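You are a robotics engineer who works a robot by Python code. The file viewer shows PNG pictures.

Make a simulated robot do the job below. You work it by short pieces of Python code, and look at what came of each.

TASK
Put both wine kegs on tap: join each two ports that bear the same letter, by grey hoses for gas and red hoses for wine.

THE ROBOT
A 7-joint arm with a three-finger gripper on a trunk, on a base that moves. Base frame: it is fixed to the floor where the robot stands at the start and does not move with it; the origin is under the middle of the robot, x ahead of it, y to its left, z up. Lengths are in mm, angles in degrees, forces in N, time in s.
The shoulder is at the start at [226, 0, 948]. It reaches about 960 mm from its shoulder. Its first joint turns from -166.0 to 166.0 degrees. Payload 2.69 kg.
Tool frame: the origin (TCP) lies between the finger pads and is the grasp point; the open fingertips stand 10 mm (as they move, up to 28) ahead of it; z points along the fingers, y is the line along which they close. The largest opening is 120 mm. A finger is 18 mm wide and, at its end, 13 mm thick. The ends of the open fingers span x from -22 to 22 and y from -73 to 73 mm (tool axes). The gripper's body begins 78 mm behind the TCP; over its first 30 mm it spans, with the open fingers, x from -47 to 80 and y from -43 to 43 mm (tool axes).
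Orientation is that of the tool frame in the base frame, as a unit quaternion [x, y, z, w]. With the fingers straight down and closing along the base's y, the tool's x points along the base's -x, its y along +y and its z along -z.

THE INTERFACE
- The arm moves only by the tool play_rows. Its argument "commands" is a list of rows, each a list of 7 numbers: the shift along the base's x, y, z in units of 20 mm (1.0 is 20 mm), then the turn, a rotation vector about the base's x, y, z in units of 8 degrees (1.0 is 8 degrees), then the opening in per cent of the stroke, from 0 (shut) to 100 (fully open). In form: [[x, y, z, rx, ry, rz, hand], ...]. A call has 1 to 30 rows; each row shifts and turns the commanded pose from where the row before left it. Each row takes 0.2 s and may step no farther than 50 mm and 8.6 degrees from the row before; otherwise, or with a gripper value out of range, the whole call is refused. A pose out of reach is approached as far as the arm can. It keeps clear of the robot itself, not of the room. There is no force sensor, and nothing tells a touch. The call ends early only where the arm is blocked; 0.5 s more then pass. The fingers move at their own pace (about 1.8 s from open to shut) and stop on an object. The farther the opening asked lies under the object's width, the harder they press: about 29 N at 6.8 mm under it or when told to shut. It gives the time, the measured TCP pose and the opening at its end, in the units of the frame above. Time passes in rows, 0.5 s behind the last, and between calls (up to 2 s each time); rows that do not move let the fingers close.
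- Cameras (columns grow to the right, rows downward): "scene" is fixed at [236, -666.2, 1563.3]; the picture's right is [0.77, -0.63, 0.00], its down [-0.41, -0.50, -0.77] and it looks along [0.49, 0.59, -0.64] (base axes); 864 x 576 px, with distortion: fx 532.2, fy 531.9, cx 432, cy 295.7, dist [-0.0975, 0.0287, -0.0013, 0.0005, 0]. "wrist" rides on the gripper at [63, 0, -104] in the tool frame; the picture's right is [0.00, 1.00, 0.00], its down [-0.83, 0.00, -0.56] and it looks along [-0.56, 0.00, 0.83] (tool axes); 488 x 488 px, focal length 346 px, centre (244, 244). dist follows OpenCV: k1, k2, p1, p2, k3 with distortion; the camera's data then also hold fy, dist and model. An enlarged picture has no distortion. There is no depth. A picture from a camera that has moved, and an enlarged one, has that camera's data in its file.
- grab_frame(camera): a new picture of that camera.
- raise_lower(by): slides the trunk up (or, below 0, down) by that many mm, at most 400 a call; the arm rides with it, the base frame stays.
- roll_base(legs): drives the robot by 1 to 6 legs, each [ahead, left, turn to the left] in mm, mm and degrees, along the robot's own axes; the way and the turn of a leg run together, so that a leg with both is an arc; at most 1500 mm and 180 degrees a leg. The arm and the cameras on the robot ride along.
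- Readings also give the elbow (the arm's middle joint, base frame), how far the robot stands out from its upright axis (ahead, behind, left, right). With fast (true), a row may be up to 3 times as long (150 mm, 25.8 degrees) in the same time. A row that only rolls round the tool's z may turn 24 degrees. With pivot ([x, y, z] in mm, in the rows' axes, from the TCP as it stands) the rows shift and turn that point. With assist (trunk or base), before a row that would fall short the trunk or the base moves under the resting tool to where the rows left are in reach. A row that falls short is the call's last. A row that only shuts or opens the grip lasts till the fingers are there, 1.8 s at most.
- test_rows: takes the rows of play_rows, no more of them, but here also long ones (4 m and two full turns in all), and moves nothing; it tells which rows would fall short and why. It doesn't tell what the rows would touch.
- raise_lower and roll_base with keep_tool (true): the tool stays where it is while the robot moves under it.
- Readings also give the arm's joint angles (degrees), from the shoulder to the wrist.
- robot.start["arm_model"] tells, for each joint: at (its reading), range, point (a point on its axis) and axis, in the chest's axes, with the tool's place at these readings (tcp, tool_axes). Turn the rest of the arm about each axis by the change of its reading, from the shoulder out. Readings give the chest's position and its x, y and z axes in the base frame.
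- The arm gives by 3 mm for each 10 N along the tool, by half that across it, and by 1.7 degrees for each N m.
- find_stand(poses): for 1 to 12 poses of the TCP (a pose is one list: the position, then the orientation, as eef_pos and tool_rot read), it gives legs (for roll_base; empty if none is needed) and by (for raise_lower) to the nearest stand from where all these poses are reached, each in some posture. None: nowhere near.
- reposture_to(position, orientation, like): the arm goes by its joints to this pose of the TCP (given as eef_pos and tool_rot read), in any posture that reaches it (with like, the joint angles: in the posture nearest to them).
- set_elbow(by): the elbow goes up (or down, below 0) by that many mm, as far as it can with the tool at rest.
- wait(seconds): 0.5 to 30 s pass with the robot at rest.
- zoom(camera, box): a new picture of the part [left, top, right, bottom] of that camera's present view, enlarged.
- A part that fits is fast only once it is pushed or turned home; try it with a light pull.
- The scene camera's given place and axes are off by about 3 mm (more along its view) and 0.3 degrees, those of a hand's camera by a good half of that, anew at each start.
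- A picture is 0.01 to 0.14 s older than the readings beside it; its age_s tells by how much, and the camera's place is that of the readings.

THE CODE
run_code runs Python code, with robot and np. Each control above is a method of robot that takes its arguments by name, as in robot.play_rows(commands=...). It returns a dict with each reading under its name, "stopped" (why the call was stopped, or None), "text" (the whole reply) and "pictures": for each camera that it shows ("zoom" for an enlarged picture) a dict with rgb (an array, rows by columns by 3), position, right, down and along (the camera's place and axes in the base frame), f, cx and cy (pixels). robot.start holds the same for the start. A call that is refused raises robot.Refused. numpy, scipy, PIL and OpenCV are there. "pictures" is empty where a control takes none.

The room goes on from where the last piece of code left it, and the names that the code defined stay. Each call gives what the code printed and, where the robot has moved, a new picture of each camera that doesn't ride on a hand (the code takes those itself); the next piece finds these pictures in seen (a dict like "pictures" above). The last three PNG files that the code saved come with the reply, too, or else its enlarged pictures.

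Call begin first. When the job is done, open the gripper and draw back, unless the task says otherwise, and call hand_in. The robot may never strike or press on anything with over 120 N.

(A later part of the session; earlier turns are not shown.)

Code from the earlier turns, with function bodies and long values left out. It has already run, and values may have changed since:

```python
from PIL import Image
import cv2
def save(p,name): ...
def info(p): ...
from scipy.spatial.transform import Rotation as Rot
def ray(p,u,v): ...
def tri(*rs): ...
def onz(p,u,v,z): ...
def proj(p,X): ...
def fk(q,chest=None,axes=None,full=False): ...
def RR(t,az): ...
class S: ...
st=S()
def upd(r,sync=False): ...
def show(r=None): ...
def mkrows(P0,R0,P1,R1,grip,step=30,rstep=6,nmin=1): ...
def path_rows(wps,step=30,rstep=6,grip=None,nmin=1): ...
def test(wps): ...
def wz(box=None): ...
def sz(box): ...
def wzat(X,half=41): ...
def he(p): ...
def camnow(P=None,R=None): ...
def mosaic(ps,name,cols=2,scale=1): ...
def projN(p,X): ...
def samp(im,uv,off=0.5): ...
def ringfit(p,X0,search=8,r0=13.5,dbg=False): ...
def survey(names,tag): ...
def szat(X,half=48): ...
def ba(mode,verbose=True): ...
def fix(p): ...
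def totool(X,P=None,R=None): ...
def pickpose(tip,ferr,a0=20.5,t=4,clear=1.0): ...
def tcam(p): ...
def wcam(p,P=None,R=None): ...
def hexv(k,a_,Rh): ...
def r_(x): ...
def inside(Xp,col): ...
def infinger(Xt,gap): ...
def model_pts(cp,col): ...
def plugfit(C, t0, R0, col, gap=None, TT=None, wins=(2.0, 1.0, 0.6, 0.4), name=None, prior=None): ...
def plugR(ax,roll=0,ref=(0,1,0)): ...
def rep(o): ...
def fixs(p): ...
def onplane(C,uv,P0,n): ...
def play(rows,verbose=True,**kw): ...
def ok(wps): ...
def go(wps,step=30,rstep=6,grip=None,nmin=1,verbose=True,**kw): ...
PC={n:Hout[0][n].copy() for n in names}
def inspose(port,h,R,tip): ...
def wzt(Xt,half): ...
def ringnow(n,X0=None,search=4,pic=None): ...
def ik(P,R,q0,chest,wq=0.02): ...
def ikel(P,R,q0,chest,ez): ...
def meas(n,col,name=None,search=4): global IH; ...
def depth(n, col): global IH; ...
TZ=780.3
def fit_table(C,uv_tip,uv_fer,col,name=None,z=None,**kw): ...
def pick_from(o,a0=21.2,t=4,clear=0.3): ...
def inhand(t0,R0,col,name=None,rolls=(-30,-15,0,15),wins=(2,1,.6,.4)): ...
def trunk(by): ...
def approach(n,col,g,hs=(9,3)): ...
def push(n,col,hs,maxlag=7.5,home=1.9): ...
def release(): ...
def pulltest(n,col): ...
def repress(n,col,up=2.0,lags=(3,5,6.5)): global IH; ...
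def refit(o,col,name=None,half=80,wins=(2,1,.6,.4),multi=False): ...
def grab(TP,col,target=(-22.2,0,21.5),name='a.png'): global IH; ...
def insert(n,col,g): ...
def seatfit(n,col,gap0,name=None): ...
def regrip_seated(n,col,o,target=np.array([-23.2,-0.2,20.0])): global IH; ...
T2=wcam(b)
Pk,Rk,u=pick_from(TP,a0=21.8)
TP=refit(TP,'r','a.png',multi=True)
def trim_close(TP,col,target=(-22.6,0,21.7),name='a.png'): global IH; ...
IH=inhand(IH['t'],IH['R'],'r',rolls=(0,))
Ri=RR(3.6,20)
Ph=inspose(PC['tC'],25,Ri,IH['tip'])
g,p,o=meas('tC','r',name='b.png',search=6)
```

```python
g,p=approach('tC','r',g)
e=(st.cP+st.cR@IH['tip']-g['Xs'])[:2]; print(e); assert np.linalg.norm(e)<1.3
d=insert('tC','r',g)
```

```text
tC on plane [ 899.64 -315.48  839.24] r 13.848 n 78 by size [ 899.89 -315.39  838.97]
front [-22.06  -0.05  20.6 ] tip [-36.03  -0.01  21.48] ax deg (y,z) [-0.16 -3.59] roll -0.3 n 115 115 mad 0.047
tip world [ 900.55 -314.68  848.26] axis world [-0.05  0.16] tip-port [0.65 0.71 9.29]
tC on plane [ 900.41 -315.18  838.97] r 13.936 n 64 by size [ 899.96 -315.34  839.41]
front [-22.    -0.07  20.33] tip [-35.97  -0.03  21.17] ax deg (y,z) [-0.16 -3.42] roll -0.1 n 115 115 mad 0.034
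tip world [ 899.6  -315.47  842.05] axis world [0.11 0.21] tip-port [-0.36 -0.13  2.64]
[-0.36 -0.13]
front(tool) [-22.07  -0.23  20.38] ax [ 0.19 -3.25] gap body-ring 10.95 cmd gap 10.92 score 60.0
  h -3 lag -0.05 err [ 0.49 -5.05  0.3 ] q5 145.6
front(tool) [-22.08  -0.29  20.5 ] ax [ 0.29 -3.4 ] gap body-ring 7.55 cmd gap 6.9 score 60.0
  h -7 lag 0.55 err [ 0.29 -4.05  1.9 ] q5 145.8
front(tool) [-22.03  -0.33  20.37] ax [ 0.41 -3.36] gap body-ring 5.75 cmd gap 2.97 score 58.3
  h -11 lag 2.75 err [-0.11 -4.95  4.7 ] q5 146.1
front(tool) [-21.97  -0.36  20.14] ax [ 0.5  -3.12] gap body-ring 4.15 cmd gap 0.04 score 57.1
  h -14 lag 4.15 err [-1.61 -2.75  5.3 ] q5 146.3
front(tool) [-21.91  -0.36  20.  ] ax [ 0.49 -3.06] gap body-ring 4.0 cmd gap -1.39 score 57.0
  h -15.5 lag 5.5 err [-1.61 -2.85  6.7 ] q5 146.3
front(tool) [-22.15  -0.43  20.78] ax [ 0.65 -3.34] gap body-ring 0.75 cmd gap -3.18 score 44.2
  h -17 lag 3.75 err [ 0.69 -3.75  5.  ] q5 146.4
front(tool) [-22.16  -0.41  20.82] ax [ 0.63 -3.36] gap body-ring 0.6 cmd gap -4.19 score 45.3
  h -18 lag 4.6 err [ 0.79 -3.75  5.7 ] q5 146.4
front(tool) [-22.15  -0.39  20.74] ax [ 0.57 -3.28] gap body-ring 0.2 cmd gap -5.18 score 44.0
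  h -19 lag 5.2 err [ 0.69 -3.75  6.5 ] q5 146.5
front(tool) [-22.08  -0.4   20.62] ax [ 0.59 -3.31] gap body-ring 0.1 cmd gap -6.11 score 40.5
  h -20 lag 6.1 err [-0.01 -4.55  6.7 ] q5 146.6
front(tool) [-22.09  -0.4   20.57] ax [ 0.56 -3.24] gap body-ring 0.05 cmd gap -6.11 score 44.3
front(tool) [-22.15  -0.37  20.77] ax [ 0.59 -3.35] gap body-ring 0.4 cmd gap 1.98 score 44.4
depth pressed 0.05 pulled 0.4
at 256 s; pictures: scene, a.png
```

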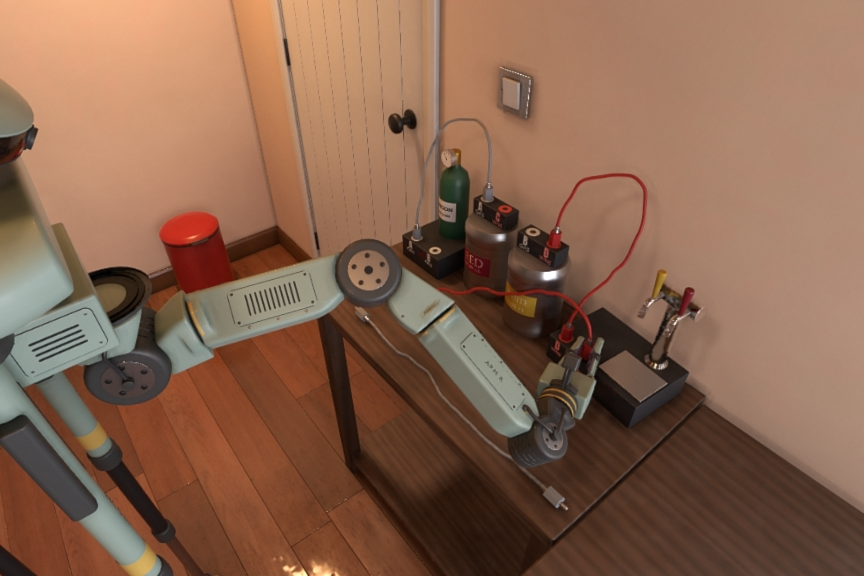

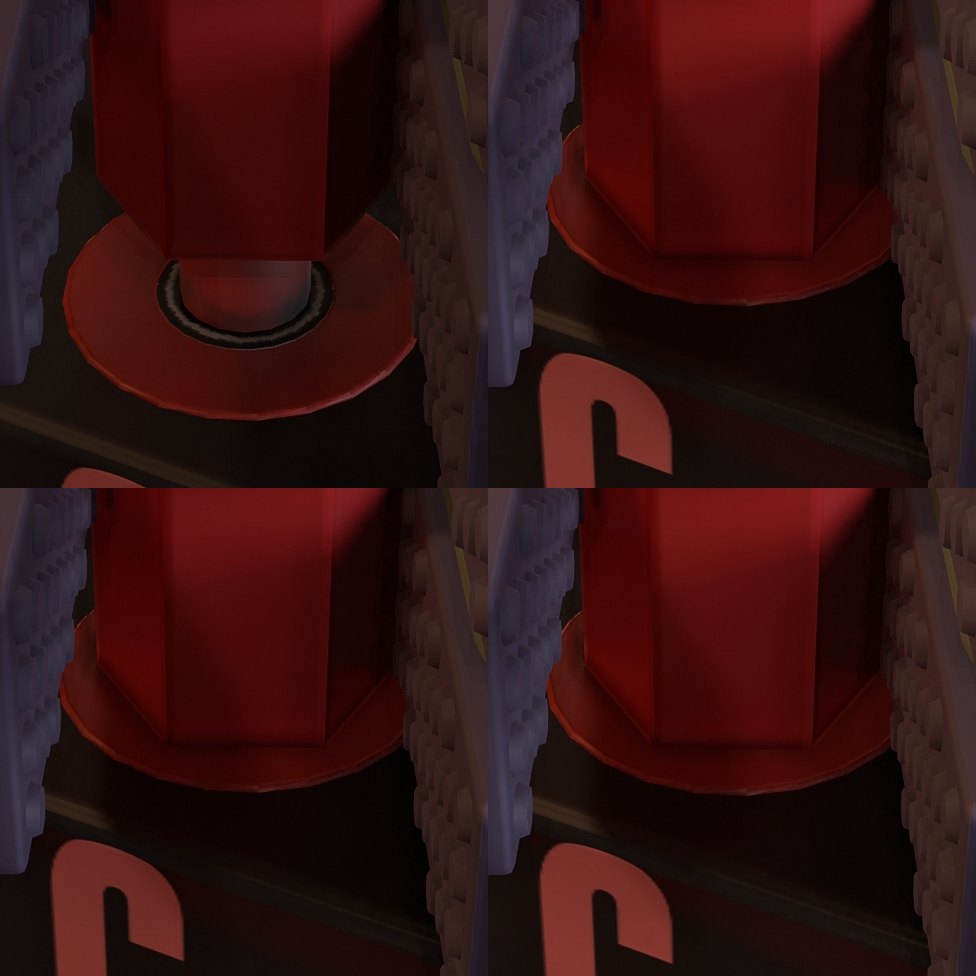

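```python
d,ps=repress('tC','r',up=1.8,lags=(4,5.5,6.7)); mosaic(ps,'a.png')
```

```text
front(tool) [-22.39  -0.29  20.77] ax [ 0.77 -2.71] gap body-ring 0.3 cmd gap 1.54 score 48.0
front(tool) [-22.51  -0.37  20.65] ax [ 0.55 -3.44] gap body-ring 0.35 cmd gap 1.43 score 48.5
front(tool) [-22.52  -0.4   20.73] ax [ 0.62 -3.49] gap body-ring 0.3 cmd gap -3.67 score 46.2
front(tool) [-22.46  -0.41  20.56] ax [ 0.58 -3.43] gap body-ring 0.15 cmd gap -5.14 score 43.6
front(tool) [-22.48  -0.39  20.6 ] ax [ 0.54 -3.43] gap body-ring 0.1 cmd gap -6.52 score 45.0
front(tool) [-22.48  -0.38  20.63] ax [ 0.5  -3.54] gap body-ring 0.2 cmd gap 0.13 score 44.9
at 260 s; pictures: scene, a.png
```

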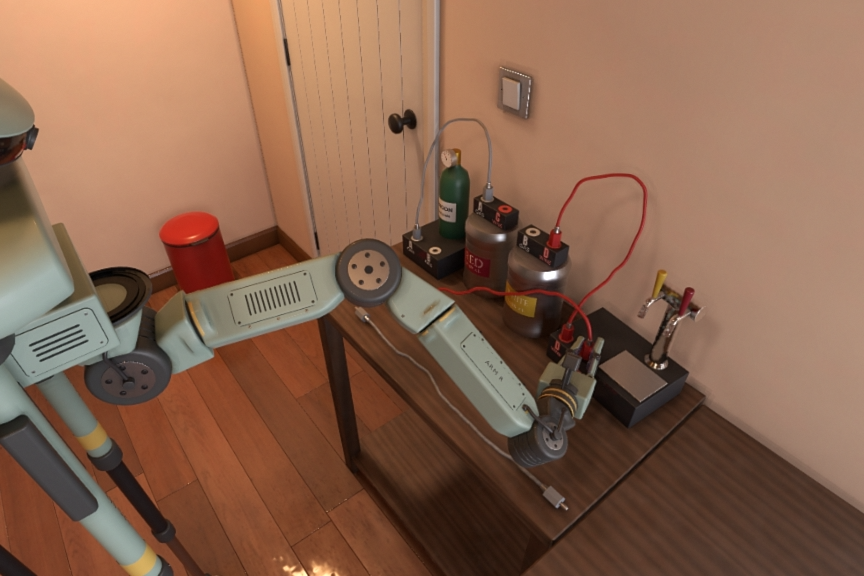

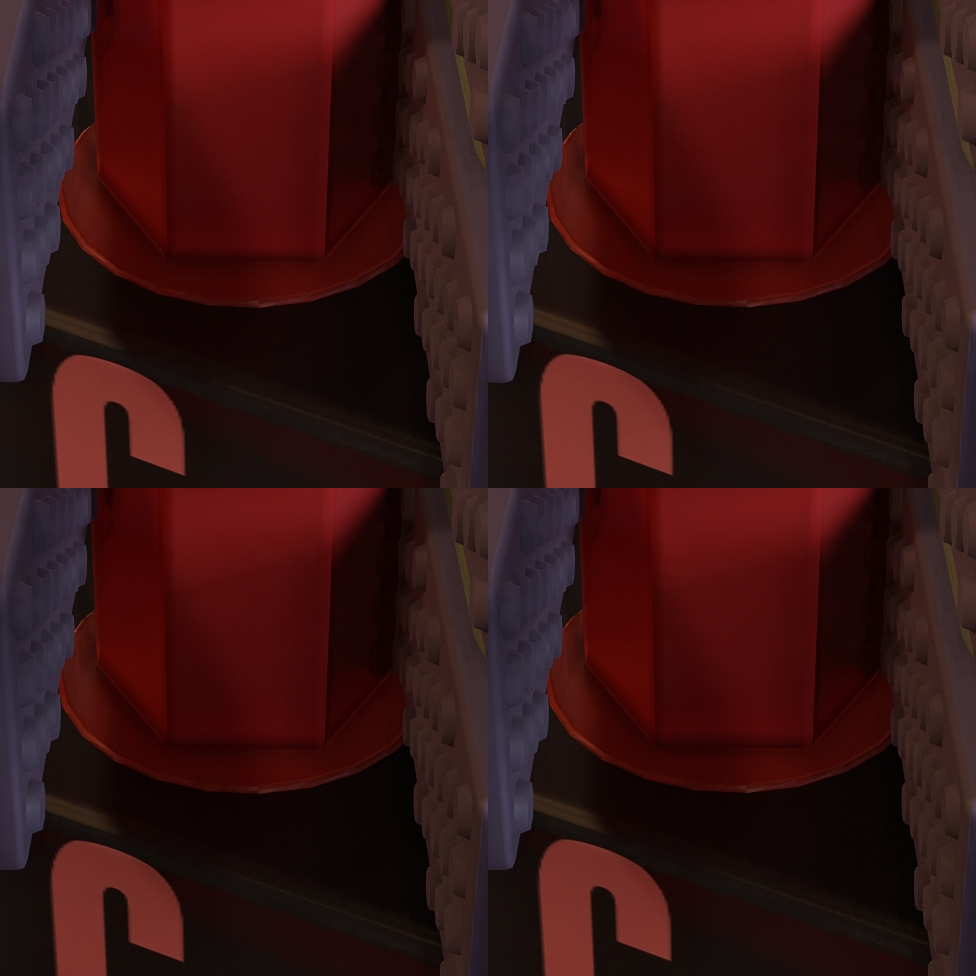

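```python
zb=release()
go([(st.cP-zb*60+[0,0,60],RR(20,15)),([730,-340,1020],RR(40,5))],step=25)
go([([700,-200,1060],RR(50,0)),([700,60,1040],RR(56,0))],step=35,rstep=7,grip=90)
a=wz(); T1=wcam(a); save(a,'a.png'); save(sz([330,190,690,480]),'b.png')
```

```text
t 263.0 P [ 838.9 -341.6  868. ] err [-1.02 -4.36  0.09] rerr [ 0.05 -0.46 -0.11] gap 32.4 q [  17.3  103.5  132.3   80.9  143.8   99.2 -128.9] elb [558.5, -128.3, 1089.0] trunk [-605.0, 8.0] stop None
t 265.3 P [ 729.5 -344.2 1020. ] err [-0.5 -4.2 -0. ] rerr [-0.01 -0.46 -0.33] gap 32.4 q [ -6.7 114.2  88.  103.2 115.5  96.1 -99.8] elb [554.8, 3.3, 1176.3] trunk [-605.0, 8.0] stop None
t 268.3 P [ 700.9   56.9 1039.8] err [ 0.9 -3.1 -0.2] rerr [-0.12 -0.33 -0.4 ] gap 108.0 q [-69.4  94.8  57.3 123.4  95.8  94.1 -52.7] elb [381.2, 324.0, 1076.8] trunk [-605.0, 8.0] stop None
at 268 s; pictures: scene, a.png, b.png
```

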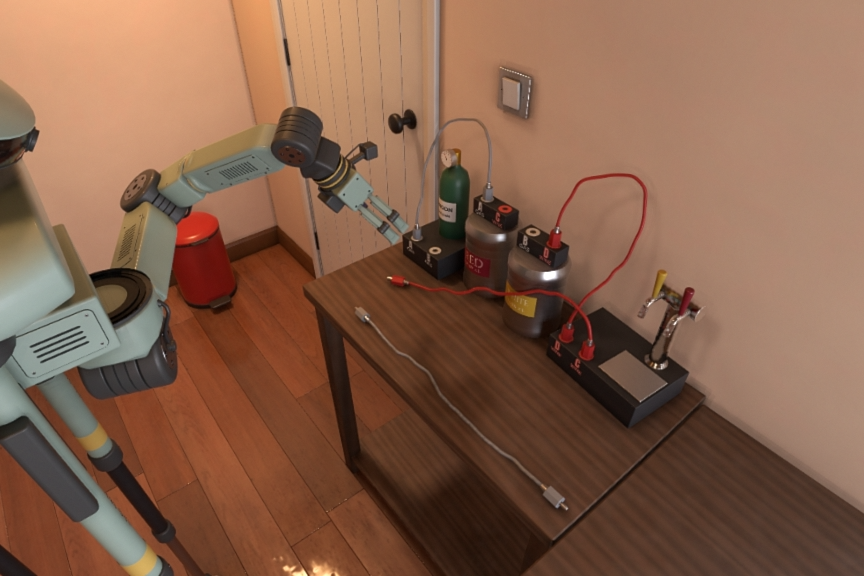

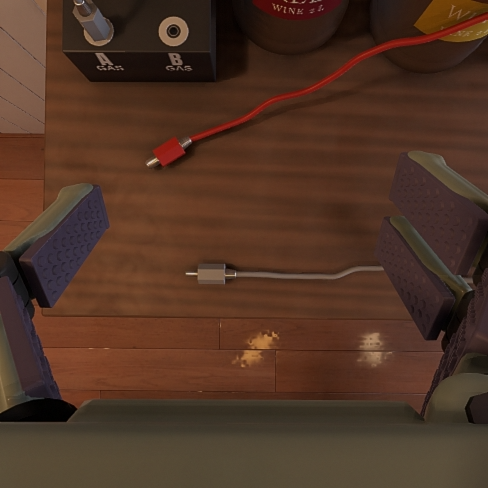

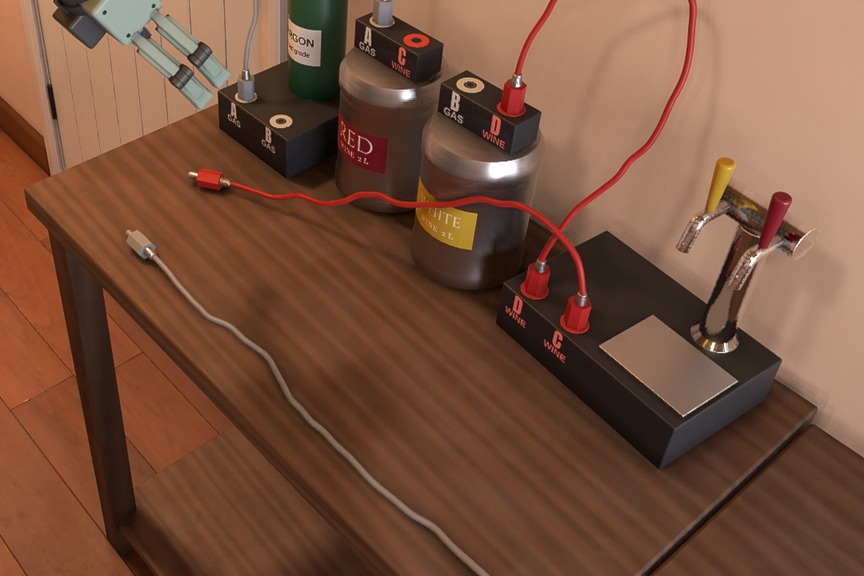

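```python
X=onz(T1,168,152,790); print(X)
go([([X[0]-30,X[1]-10,960],RR(56,0))],step=35,rstep=7)
b=wzt(st.cR.T@(X-st.cP),70); T2=wcam(b)
A_=proj(T2,onz(T1,148,165,790));B_=proj(T2,onz(T1,190,140,790))
TP=fit_table(T2,A_,B_,'r',name='b.png')
Pk,Rk,u=pick_from(TP,a0=22.2)
go([([Pk[0]-15,Pk[1],940],RR(85,-40)),(Pk+[0,0,60],Rk)],step=25,rstep=7,grip=27)
go([(Pk+[0,0,22],Rk)],step=12)
TP=refit(TP,'r','a.png',multi=True)
```

```text
[792.95 143.35 790.  ]
t 269.6 P [762.9 130.3 960. ] err [-0.05 -3.05 -0.  ] rerr [-0.04 -0.33 -0.25] gap 108.0 q [-72.7  86.7  67.8 115.5 106.   85.3 -39.6] elb [362.9, 333.7, 1019.4] trunk [-605.0, 8.0] stop None
len 52.526220537117894 front [786.38 152.27 792.32] ax [ 0.53 -0.85 -0.  ] az -57.68898101777317 vertex dir z 0.3137597786714488 mad 0.07079145287721478 158
t 272.3 P [798.9 129.2 870.6] err [-0.1  -3.12  0.53] rerr [-0.48 -0.2  -0.11] gap 32.1 q [-51.4  94.1  83.2  79.8  88.8 100.4  29.2] elb [480.2, 259.7, 1056.6] trunk [-605.0, 8.0] stop None
t 273.4 P [798.4 129.5 831.4] err [-0.6  -2.82 -0.67] rerr [-0.48 -0.2   0.05] gap 32.1 q [-52.   91.4  85.7  81.1  91.   97.5  28.6] elb [474.1, 265.0, 1037.9] trunk [-605.0, 8.0] stop None
front [786.45 154.51 786.31] ax [ 0.53 -0.84 -0.03] az -57.7 vz 0.43 | tool [-22.2   -1.25  47.42] [-0.04 -2.18] mad 0.105 135 141
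at 273 s; pictures: scene, b.png, a.png
```

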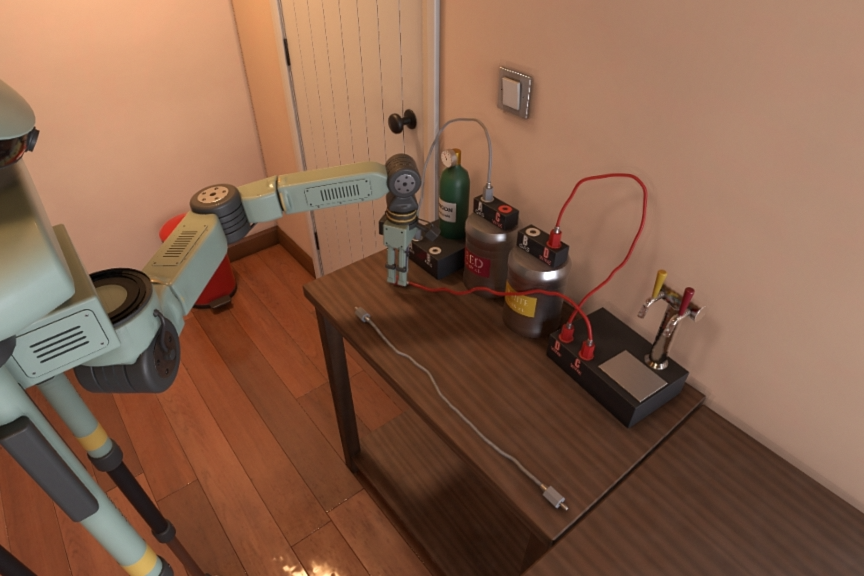

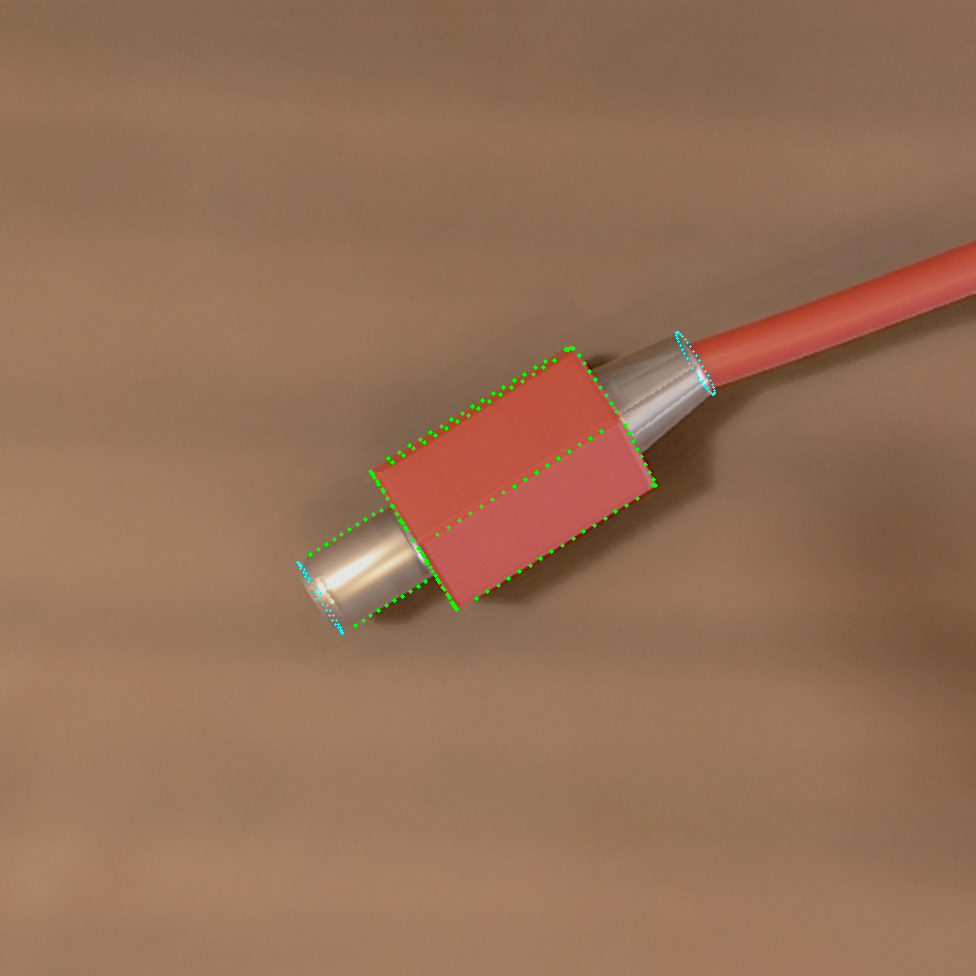

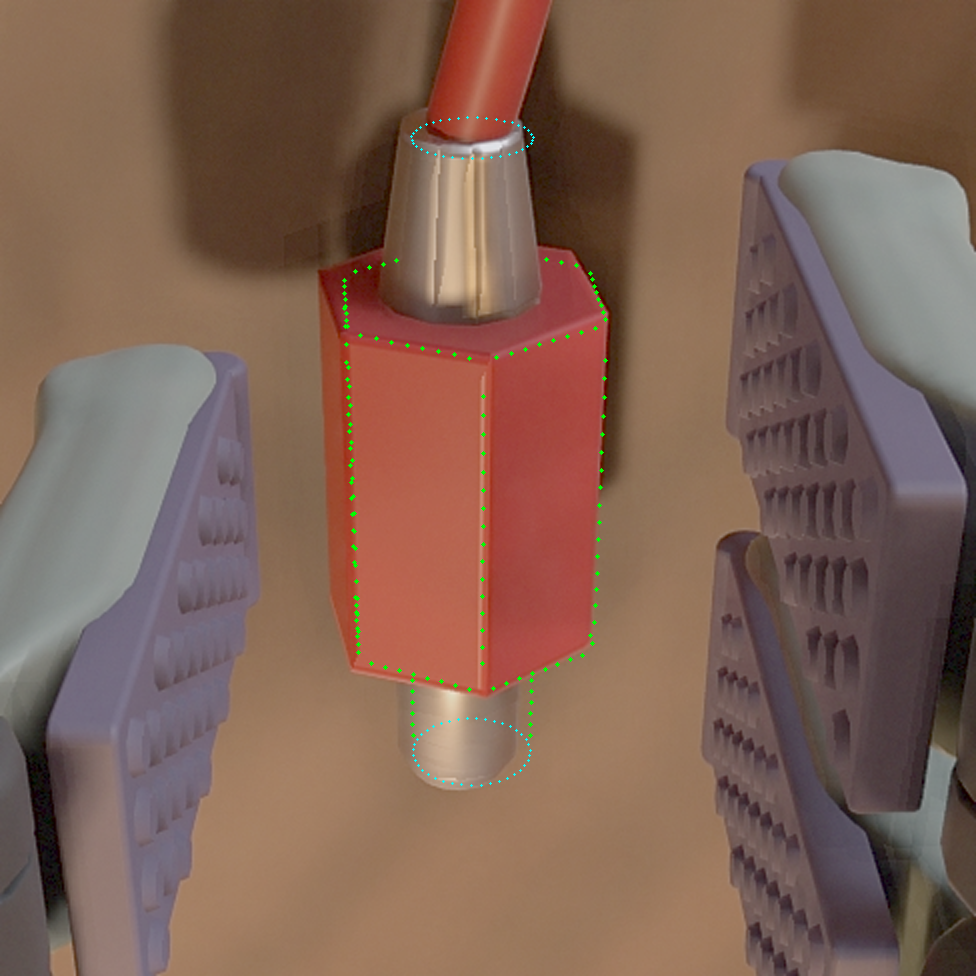

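```python
def refit(o,col,name=None,half=80,wins=(2,1,.6,.4),multi=False):
    a=wzt(st.cR.T@(o['t']+14*o['ax']-st.cP),half); C=wcam(a); best=None
    u=o['ax'].copy();u[2]=0;u/=np.linalg.norm(u); R=plugR(u,0,ref=o['R'][:,0]); t=o['t'].copy(); t[2]=TZ+10; v=np.cross(u,[0,0,1])
    prior=lambda t2,R2: np.array([np.degrees(R2[2,2])*0.15,(t2[2]-TZ-10)*0.05])
    starts=[(da,dv,r) for da in (-2,0,2) for dv in (-1.5,0,1.5) for r in (-15,0,15)] if multi else [(0,0,0)]
    for da,dv,r in starts:
        f_=plugfit(C,t+u*da+v*dv,R@Rot.from_rotvec([0,0,np.radians(r)]).as_matrix(),col,gap=st.r['finger_gap'],TT=(st.cP,st.cR),wins=wins,prior=prior)
        sc=f_['mad']+0.6*(1-f_['n']/f_['nv'])
        if best is None or sc<best[0]: best=(sc,f_)
    o=best[1]
    if name: Image.fromarray(o['img']).save(name)
    ft=st.cR.T@(o['t']-st.cP); at=st.cR.T@o['ax']
    print('front',o['t'],'ax',o['ax'],'az',round(np.degrees(np.arctan2(o['ax'][1],o['ax'][0])),1),'vz',round(o['R'][2,0],2),'| tool',ft,np.degrees(np.arcsin(at[1:])),'mad',round(o['mad'],3),o['n'],o['nv'])
    return o
TP=refit(TP,'r','b.png',multi=True)
assert TP['mad']<0.09
Pk,Rk,u=pick_from(TP,a0=22.2)
go([(Pk+[0,0,22],Rk),(Pk+[0,0,1.0],Rk)],step=8)
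TP=refit(TP,'r',multi=True)
trim_close(TP,'r',target=(-22.8,0,21.3))
```

```text
front [789.05 152.31 790.81] ax [ 0.53 -0.85  0.02] az -57.9 vz 0.31 | tool [-19.28  -2.27  42.7 ] [ 0.23 -5.41] mad 0.069 140 140
t 274.6 P [801.2 128.1 811.1] err [-0.38 -4.21  0.03] rerr [-0.48 -0.2   0.28] gap 32.1 q [-51.6  89.9  87.1  80.7  92.2  95.8  28.7] elb [475.2, 260.6, 1026.0] trunk [-605.0, 8.0] stop None
front [788.87 152.72 791.  ] ax [ 0.53 -0.85 -0.  ] az -58.2 vz 0.3 | tool [-22.59  -0.07  21.69] [ 0.28 -3.78] mad 0.044 138 138
t 275.3 P [801.2 128.1 811. ] err [-0.38 -4.21 -0.07] rerr [-0.48 -0.2   0.28] gap 21.5 q [-51.6  89.9  87.1  80.7  92.2  95.8  28.7] elb [475.2, 260.6, 1026.0] trunk [-605.0, 8.0] stop None
front [-22.51  -0.22  21.48] tip [-36.48  -0.23  22.45] ax deg (y,z) [ 0.05 -3.97] roll -17.1 n 138 138 mad 0.07
at 275 s; pictures: scene, b.png, a.png
```

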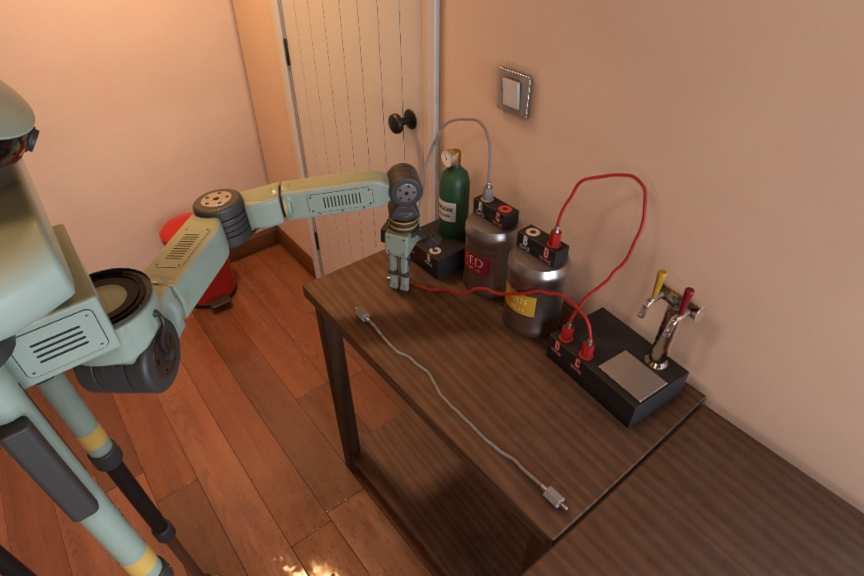

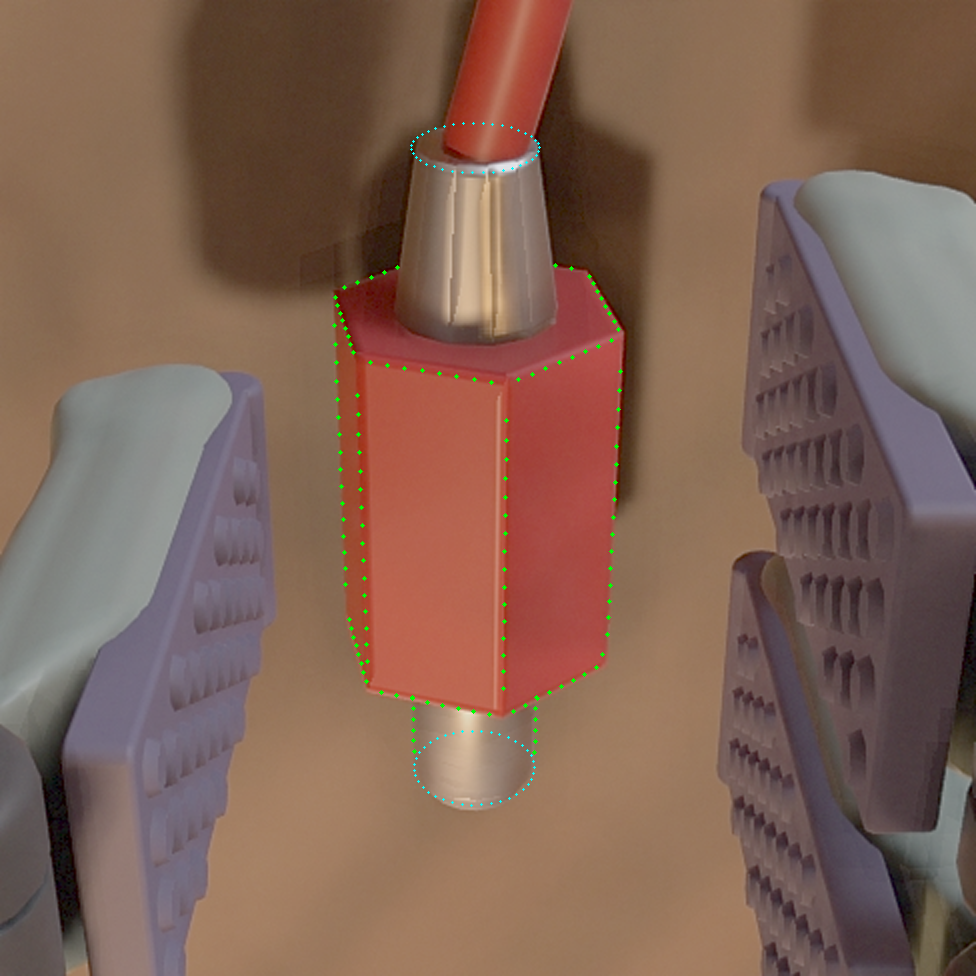

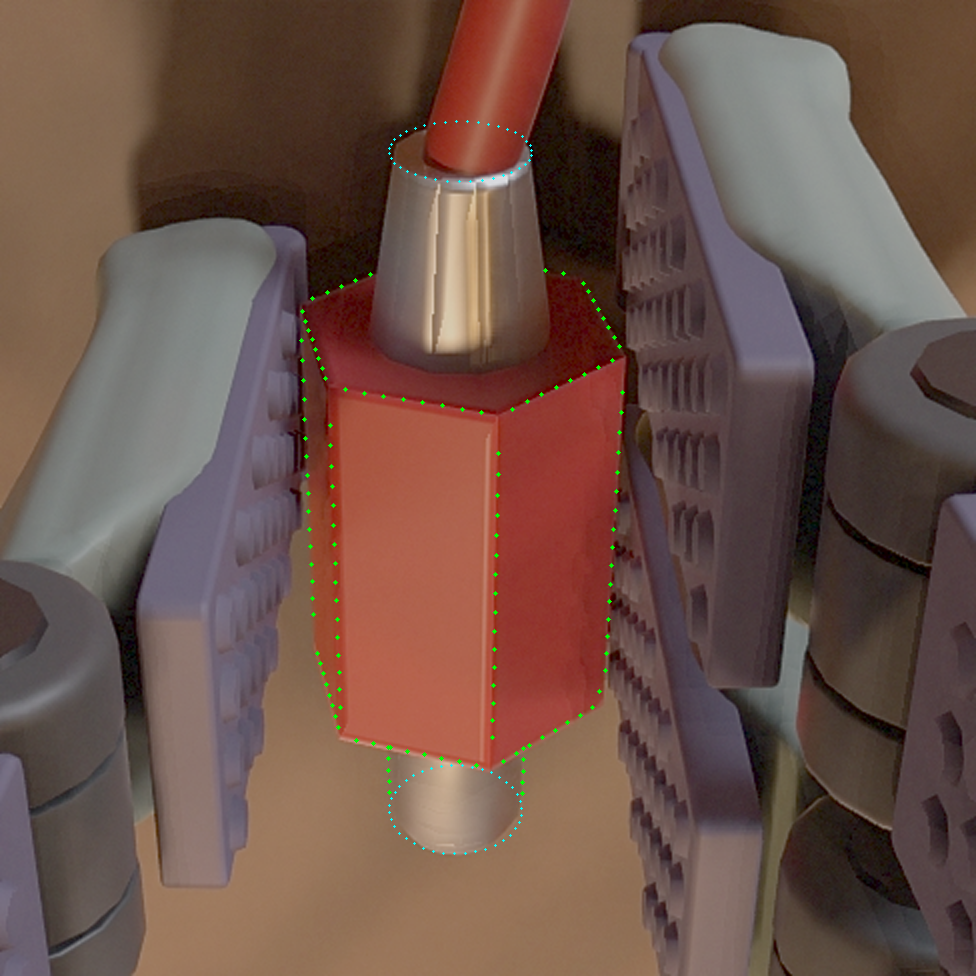

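```python
go([(st.cP+[0,-6,22],None)],step=10)
go([([800,70,885],RR(80,-45)),([800,-5,985],RR(50,-20)),([825,-45,1065],RR(17,0))],step=20,rstep=5)
trunk(-170)
IH=inhand(IH['t'],IH['R'],'r',rolls=(0,)); save(wz(),'b.png'); save(sz([380,90,740,380]),'a.png')
```

```text
t 276.4 P [802.2 123.4 832.5] err [ 0.62 -2.91 -0.57] rerr [-0.54 -0.3   0.27] gap 21.5 q [-51.1  91.6  85.8  80.6  90.7  97.4  28.2] elb [479.2, 258.6, 1040.2] trunk [-605.0, 8.0] stop None
t 280.7 P [ 824.7  -48.2 1063.7] err [-0.3 -3.2 -1.3] rerr [-0.02 -0.74 -0.16] gap 21.5 q [-54.4  89.7  71.9 125.9 148.7  78.1 -70.6] elb [464.8, 275.6, 1032.6] trunk [-605.0, 8.0] stop None
t 284.0 P [ 824.8  -48.5 1065.8] err [-0.2 -3.5  0.8] rerr [-0.02 -0.58 -0.16] gap 21.5 q [-49.7 104.   55.1 110.7 129.1  81.3 -59.8] elb [471.9, 243.4, 962.9] trunk [-431.0, 182.0] stop None
t 284.3 P [ 824.8  -47.5 1065.1] err [-0.2 -2.5  0.1] rerr [-0.02 -0.58 -0.16] gap 21.5 q [-49.8 103.9  55.1 110.7 129.1  81.3 -59.9] elb [471.9, 243.4, 962.9] trunk [-431.0, 182.0] stop None
front [-20.45  -0.25  19.04] tip [-34.37  -0.31  20.55] ax deg (y,z) [ 0.24 -6.17] roll -17.4 n 129 136 mad 0.13
at 284 s; pictures: scene, b.png, a.png
```

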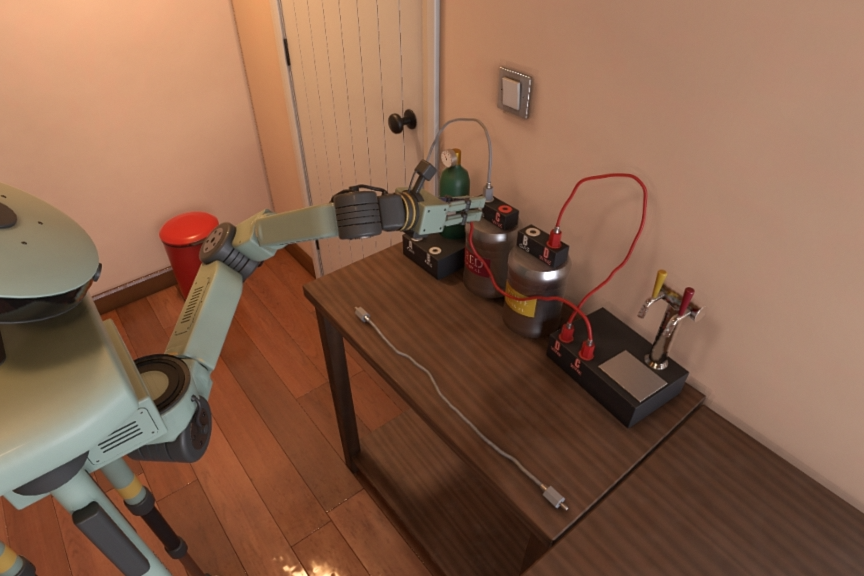

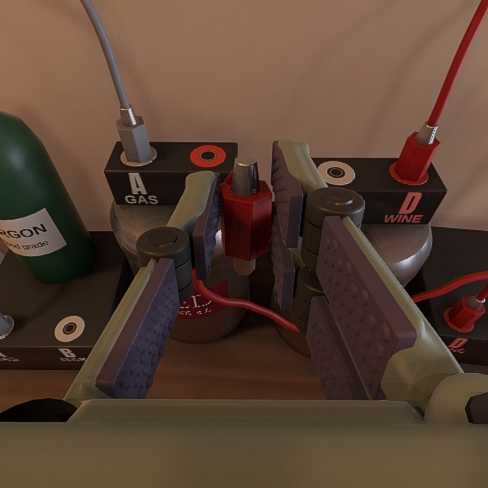

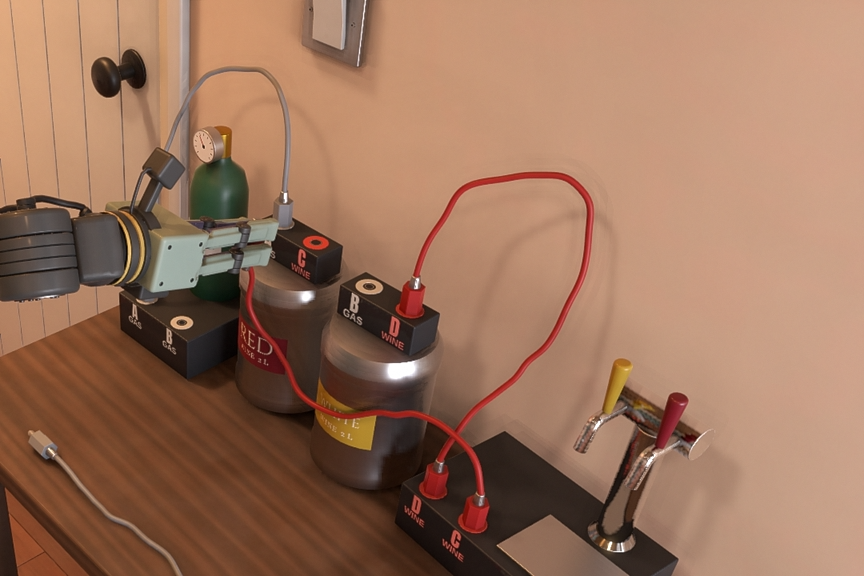

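```python
a=wz([160,130,340,310]); b=szat(st.cP+[20,0,-20],30); save(a,'a.png'); save(b,'b.png')
```

```text
at 284 s; pictures: a.png, b.png
```

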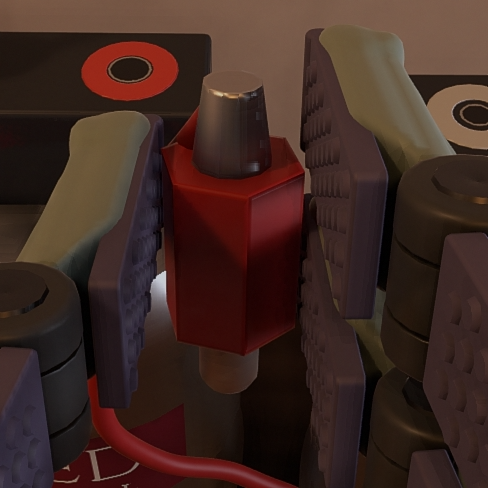

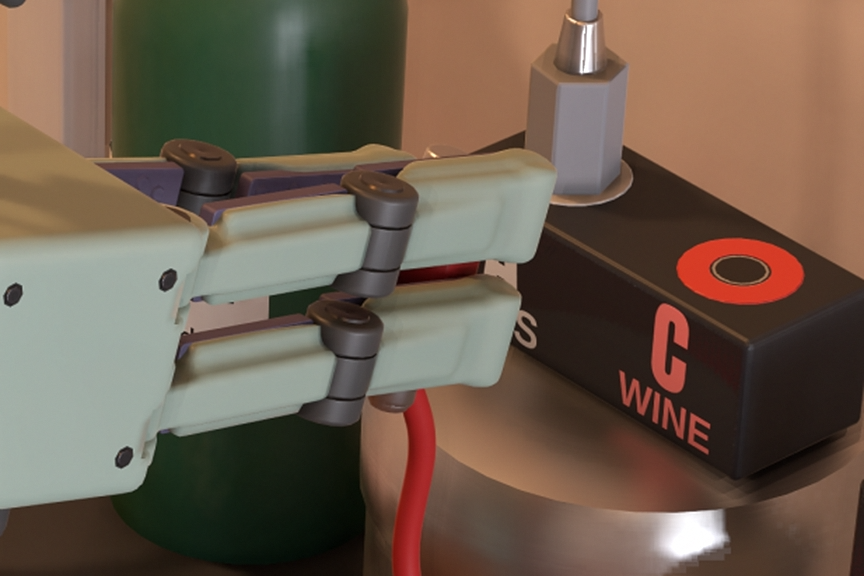

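```python
trunk(170)
ims=[]
for P,R in [([805,-20,1010],RR(45,-15)),([800,20,950],RR(70,-40)),([800,60,890],RR(88,-60))]:
    go([(P,R)],step=15,rstep=4); ims.append(wz()); ims.append(sz([340,130,620,410])['rgb'][:,144:720][44:532,44:532])
mosaic([ims[0],ims[2],ims[4],ims[1],ims[3],ims[5]],'a.png',cols=3)
```

```text
t 287.4 P [ 824.2  -49.3 1063.1] err [-0.8 -4.3 -1.9] rerr [-0.02 -0.58 -0.16] gap 21.5 q [-54.4  89.5  72.2 126.  149.   78.  -70.7] elb [462.6, 273.5, 1033.7] trunk [-601.0, 12.0] stop None
t 287.7 P [ 823.6  -48.5 1065.1] err [-1.4 -3.5  0.1] rerr [-0.02 -0.58 -0.16] gap 21.5 q [-54.4  89.6  72.1 125.9 148.9  78.1 -70.6] elb [462.6, 273.5, 1033.7] trunk [-601.0, 12.0] stop None
t 289.7 P [ 804.6  -23.7 1009.6] err [-0.4 -3.7 -0.4] rerr [-0.27 -0.18 -0.03] gap 21.5 q [-58.8  91.2  67.3 115.5 109.   75.9 -42.4] elb [440.7, 291.1, 1049.9] trunk [-601.0, 12.0] stop None
t 291.8 P [799.5  16.1 949.3] err [-0.5 -3.9 -0.7] rerr [-0.55 -0.27  0.03] gap 21.5 q [-54.6  92.3  70.8  96.   86.2  88.1  -2.5] elb [463.2, 272.8, 1051.4] trunk [-601.0, 12.0] stop None
t 293.7 P [798.6  56.8 888.4] err [-1.4 -3.2 -1.6] rerr [-0.41 -0.41  0.1 ] gap 21.5 q [-48.8  93.9  79.7  84.7  86.   98.2  23.3] elb [488.6, 246.1, 1062.0] trunk [-601.0, 12.0] stop None
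at 294 s; pictures: scene, a.png
```

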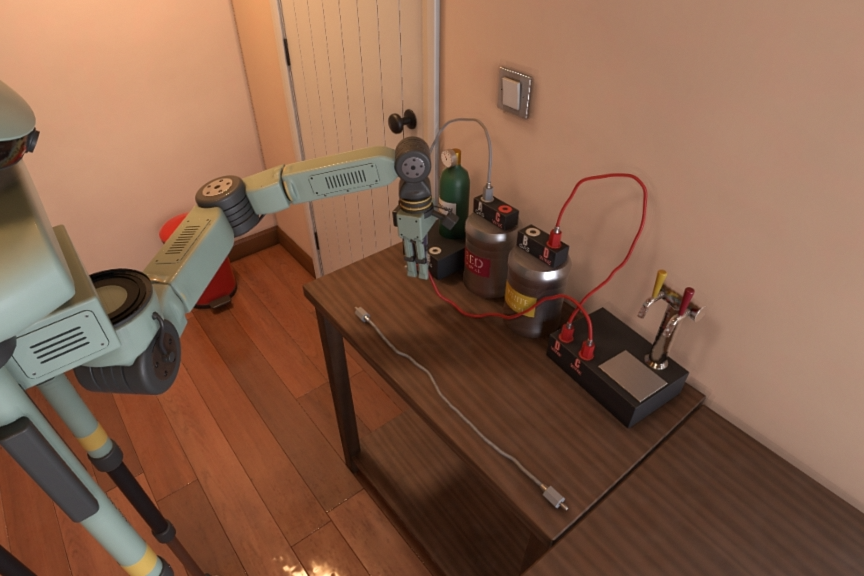

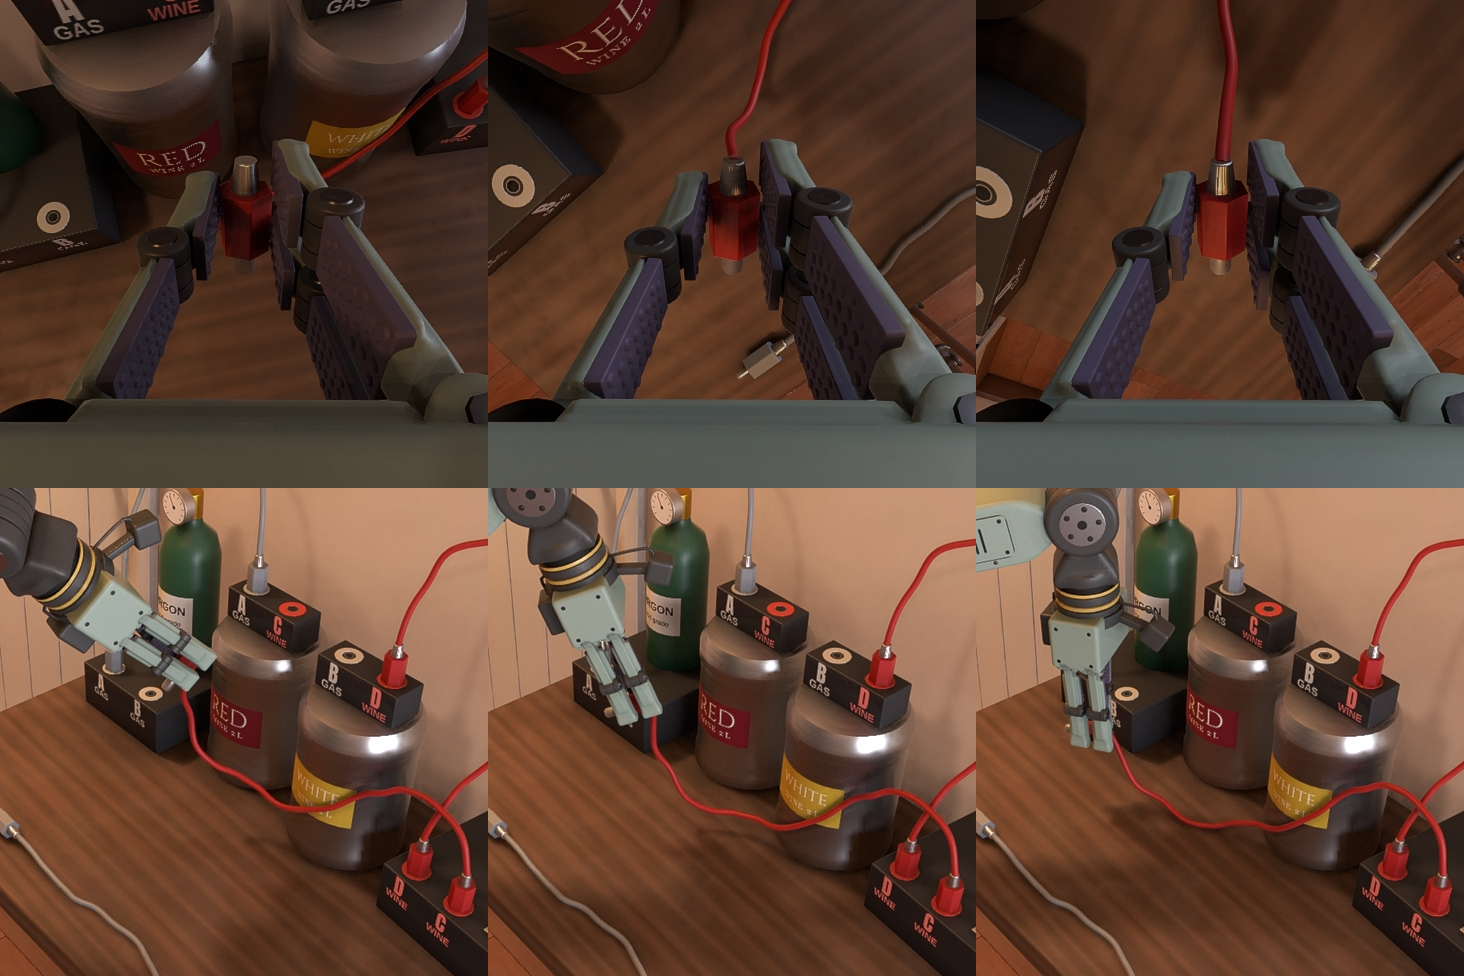

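```python
from scipy.optimize import minimize
N=25; LH=505.; ds=LH/N
def rodE(x,A,B,Lg,kb0=1.0):
    X=np.vstack([A,x.reshape(-1,3),B]); E_=np.diff(X,axis=0); l=np.linalg.norm(E_,axis=1); T=E_/l[:,None]
    Tp=np.vstack([[0,0,1],T]); dT=np.diff(Tp,axis=0); k=np.ones(N)/ds; k[0]*=kb0
    ks=2.0; wg=ds/Lg**3
    floor=np.minimum(X[1:-1,2]-783.5,0)
    E=0.5*(k*(dT**2).sum(1)).sum()+0.5*ks*((l-ds)**2).sum()/ds**2+wg*X[1:-1,2].sum()+0.5*1e-3*(floor**2).sum()
    gT=k[:,None]*dT; gT[:-1]-=k[1:,None]*dT[1:]
    gE=(gT-T*(gT*T).sum(1)[:,None])/l[:,None]+ks*(l-ds)[:,None]*T/ds**2
    g=gE[:-1]-gE[1:]; g[:,2]+=wg+1e-3*floor
    return E*1e4,g.ravel()*1e4
def relax(X,A,B,Lg):
    X=X+np.linspace(0,1,N+1)[:,None]*(B-X[-1]); x0=(X[1:-1]+np.random.randn(N-1,3)*0.3).ravel()
    s=minimize(rodE,x0,args=(A,B,Lg),jac=True,method='L-BFGS-B',options=dict(maxiter=4000,maxcor=30,ftol=1e-13,gtol=1e-6))
    return np.vstack([A,s.x.reshape(-1,3),B])
def hinge(P,R): return P+R@np.array([14.,0,19])
A_=np.array([898,-319,876.]); B_=hinge(st.cP,st.cR)
pic=sz([340,130,700,420]); Cs=fixs(pic); img=pic['rgb'].copy()
s_=np.linspace(0,1,N+1)[:,None]
def draw(X,c):
    uv=projN(Cs,X); cv2.polylines(img,[uv.astype(np.int32)],False,c,1,cv2.LINE_AA)
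sols={}
for Lg,c in ((90,(0,255,0)),(115,(0,255,255)),(140,(255,255,0)),(170,(255,255,255))):
    X=A_+s_*(B_-A_)+np.array([0,0,70])*np.sin(2*np.pi*s_); X=relax(X,A_,B_,Lg); sols[Lg]=X; draw(X,c); print(Lg,X[:,2].min(),X[:,2].max(),X[15])
Image.fromarray(img).save('a.png')
```

```text
90 783.3274930904513 900.7620544662745 [ 769.89 -117.51  783.44]
115 783.48229059976 910.9755298790834 [912.65 -84.82 786.59]
140 833.0771641184767 931.5304528291053 [946.84 -83.64 845.64]
170 871.500167240472 1008.839090590296 [ 805.23 -115.25  988.83]
at 294 s; pictures: a.png
```

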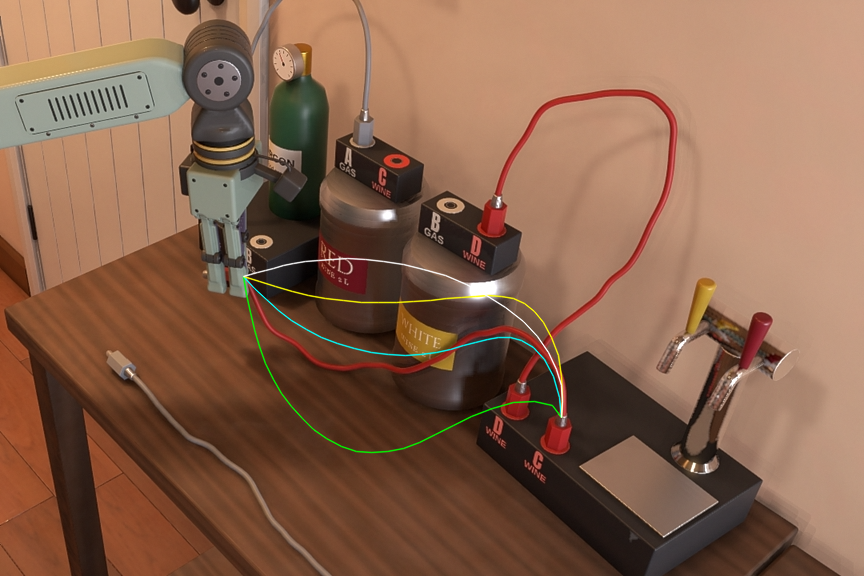

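```python
np.random.seed(0)
def run(path,Lg,X):
    out=[];B0=X[-1].copy()
    for B in path:
        B=np.array(B,float); n=int(np.ceil(np.linalg.norm(B-B0)/40))
        for i in range(1,n+1): X=relax(X,A_,B0+(B-B0)*i/n,Lg)
        B0=B; T=(X[-2]-X[-1])/np.linalg.norm(X[-2]-X[-1]); out.append(X)
        print('  ',B,'chord',round(np.linalg.norm(B-A_)),'mid',X[15].round(),'top',X[:,2].max().round(),'end dir',T)
    return out
for Lg in (125,145,170):
    print(Lg); X=relax(sols[115].copy(),A_,B_,Lg)
    run([[830,-40,1100],[840,-150,1300],[850,-170,1220],[860,-140,1130],[880,-70,1085],[967,-18,1065],[967,-18,1026]],Lg,X)
```

```text
125
   [ 830.  -40. 1100.] chord 364 mid [888. -56. 918.] top 1100.0 end dir [ 0.16  0.24 -0.96]
   [ 840. -150. 1300.] chord 460 mid [ 836. -140. 1101.] top 1300.0 end dir [-0.07  0.21 -0.98]
   [ 850. -170. 1220.] chord 378 mid [ 828. -100. 1038.] top 1220.0 end dir [-0.18  0.55 -0.81]
   [ 860. -140. 1130.] chord 313 mid [ 774. -114.  959.] top 1130.0 end dir [-0.39  0.44 -0.81]
   [ 880.  -70. 1085.] chord 326 mid [801. -89. 912.] top 1085.0 end dir [-0.33  0.24 -0.91]
   [ 967.  -18. 1065.] chord 362 mid [895. -58. 893.] top 1065.0 end dir [-0.23  0.13 -0.96]
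   [ 967.  -18. 1026.] chord 343 mid [875. -69. 868.] top 1026.0 end dir [-0.32  0.07 -0.95]
145
   [ 830.  -40. 1100.] chord 364 mid [958. -82. 964.] top 1100.0 end dir [ 0.6   0.13 -0.79]
   [ 840. -150. 1300.] chord 460 mid [ 837. -141. 1102.] top 1300.0 end dir [-0.09  0.25 -0.96]
   [ 850. -170. 1220.] chord 378 mid [ 757. -150. 1052.] top 1220.0 end dir [-0.58  0.37 -0.73]
   [ 860. -140. 1130.] chord 313 mid [ 727. -172.  997.] top 1130.0 end dir [-0.75  0.19 -0.63]
   [ 880.  -70. 1085.] chord 326 mid [ 753. -133.  958.] top 1085.0 end dir [-0.69  0.05 -0.72]
   [ 967.  -18. 1065.] chord 362 mid [833. -82. 944.] top 1065.0 end dir [-0.65  0.01 -0.76]
   [ 967.  -18. 1026.] chord 343 mid [823. -89. 923.] top 1026.0 end dir [-0.7  -0.03 -0.71]
170
   [ 830.  -40. 1100.] chord 364 mid [ 983. -159. 1072.] top 1100.0 end dir [ 0.92 -0.37 -0.1 ]
   [ 840. -150. 1300.] chord 460 mid [ 936. -258. 1161.] top 1300.0 end dir [ 0.58 -0.52 -0.62]
   [ 850. -170. 1220.] chord 378 mid [ 994. -276. 1139.] top 1220.0 end dir [ 0.88 -0.43 -0.2 ]
   [ 860. -140. 1130.] chord 313 mid [1025. -231. 1094.] top 1130.0 end dir [ 0.98 -0.19 -0.01]
   [ 880.  -70. 1085.] chord 326 mid [1028. -192. 1064.] top 1085.0 end dir [ 0.93 -0.35 -0.05]
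   [ 967.  -18. 1065.] chord 362 mid [1046. -197. 1055.] top 1065.0 end dir [ 0.64 -0.77 -0.04]
   [ 967.  -18. 1026.] chord 343 mid [1054. -193. 1036.] top 1036.0 end dir [ 0.69 -0.73  0.04]
at 294 s; pictures: none, as the robot has not moved
```

```python
wps=[([800,0,1000],RR(65,-60)),([805,-90,1150],RR(40,-55)),([830,-200,1280],RR(20,-50)),([850,-270,1325],RR(10,-50))]
for P,R in wps: print(np.linalg.norm(hinge(np.array(P,float),R)-A_))
print(ok(wps))
go(wps[:3],step=20,rstep=4)
save(wz(),'a.png')
```

```text
333.19245392866867
352.92746312914346
426.4148094105303
461.94085999209574
True
t 299.2 P [ 830.6 -205.2 1279.3] err [ 0.6 -5.2 -0.7] rerr [-0.39 -0.39 -0.27] gap 21.5 q [-37.1 103.1  51.   87.   86.   58.7  -8.5] elb [515.9, 187.2, 1127.6] trunk [-601.0, 12.0] stop None
at 299 s; pictures: scene, a.png
```

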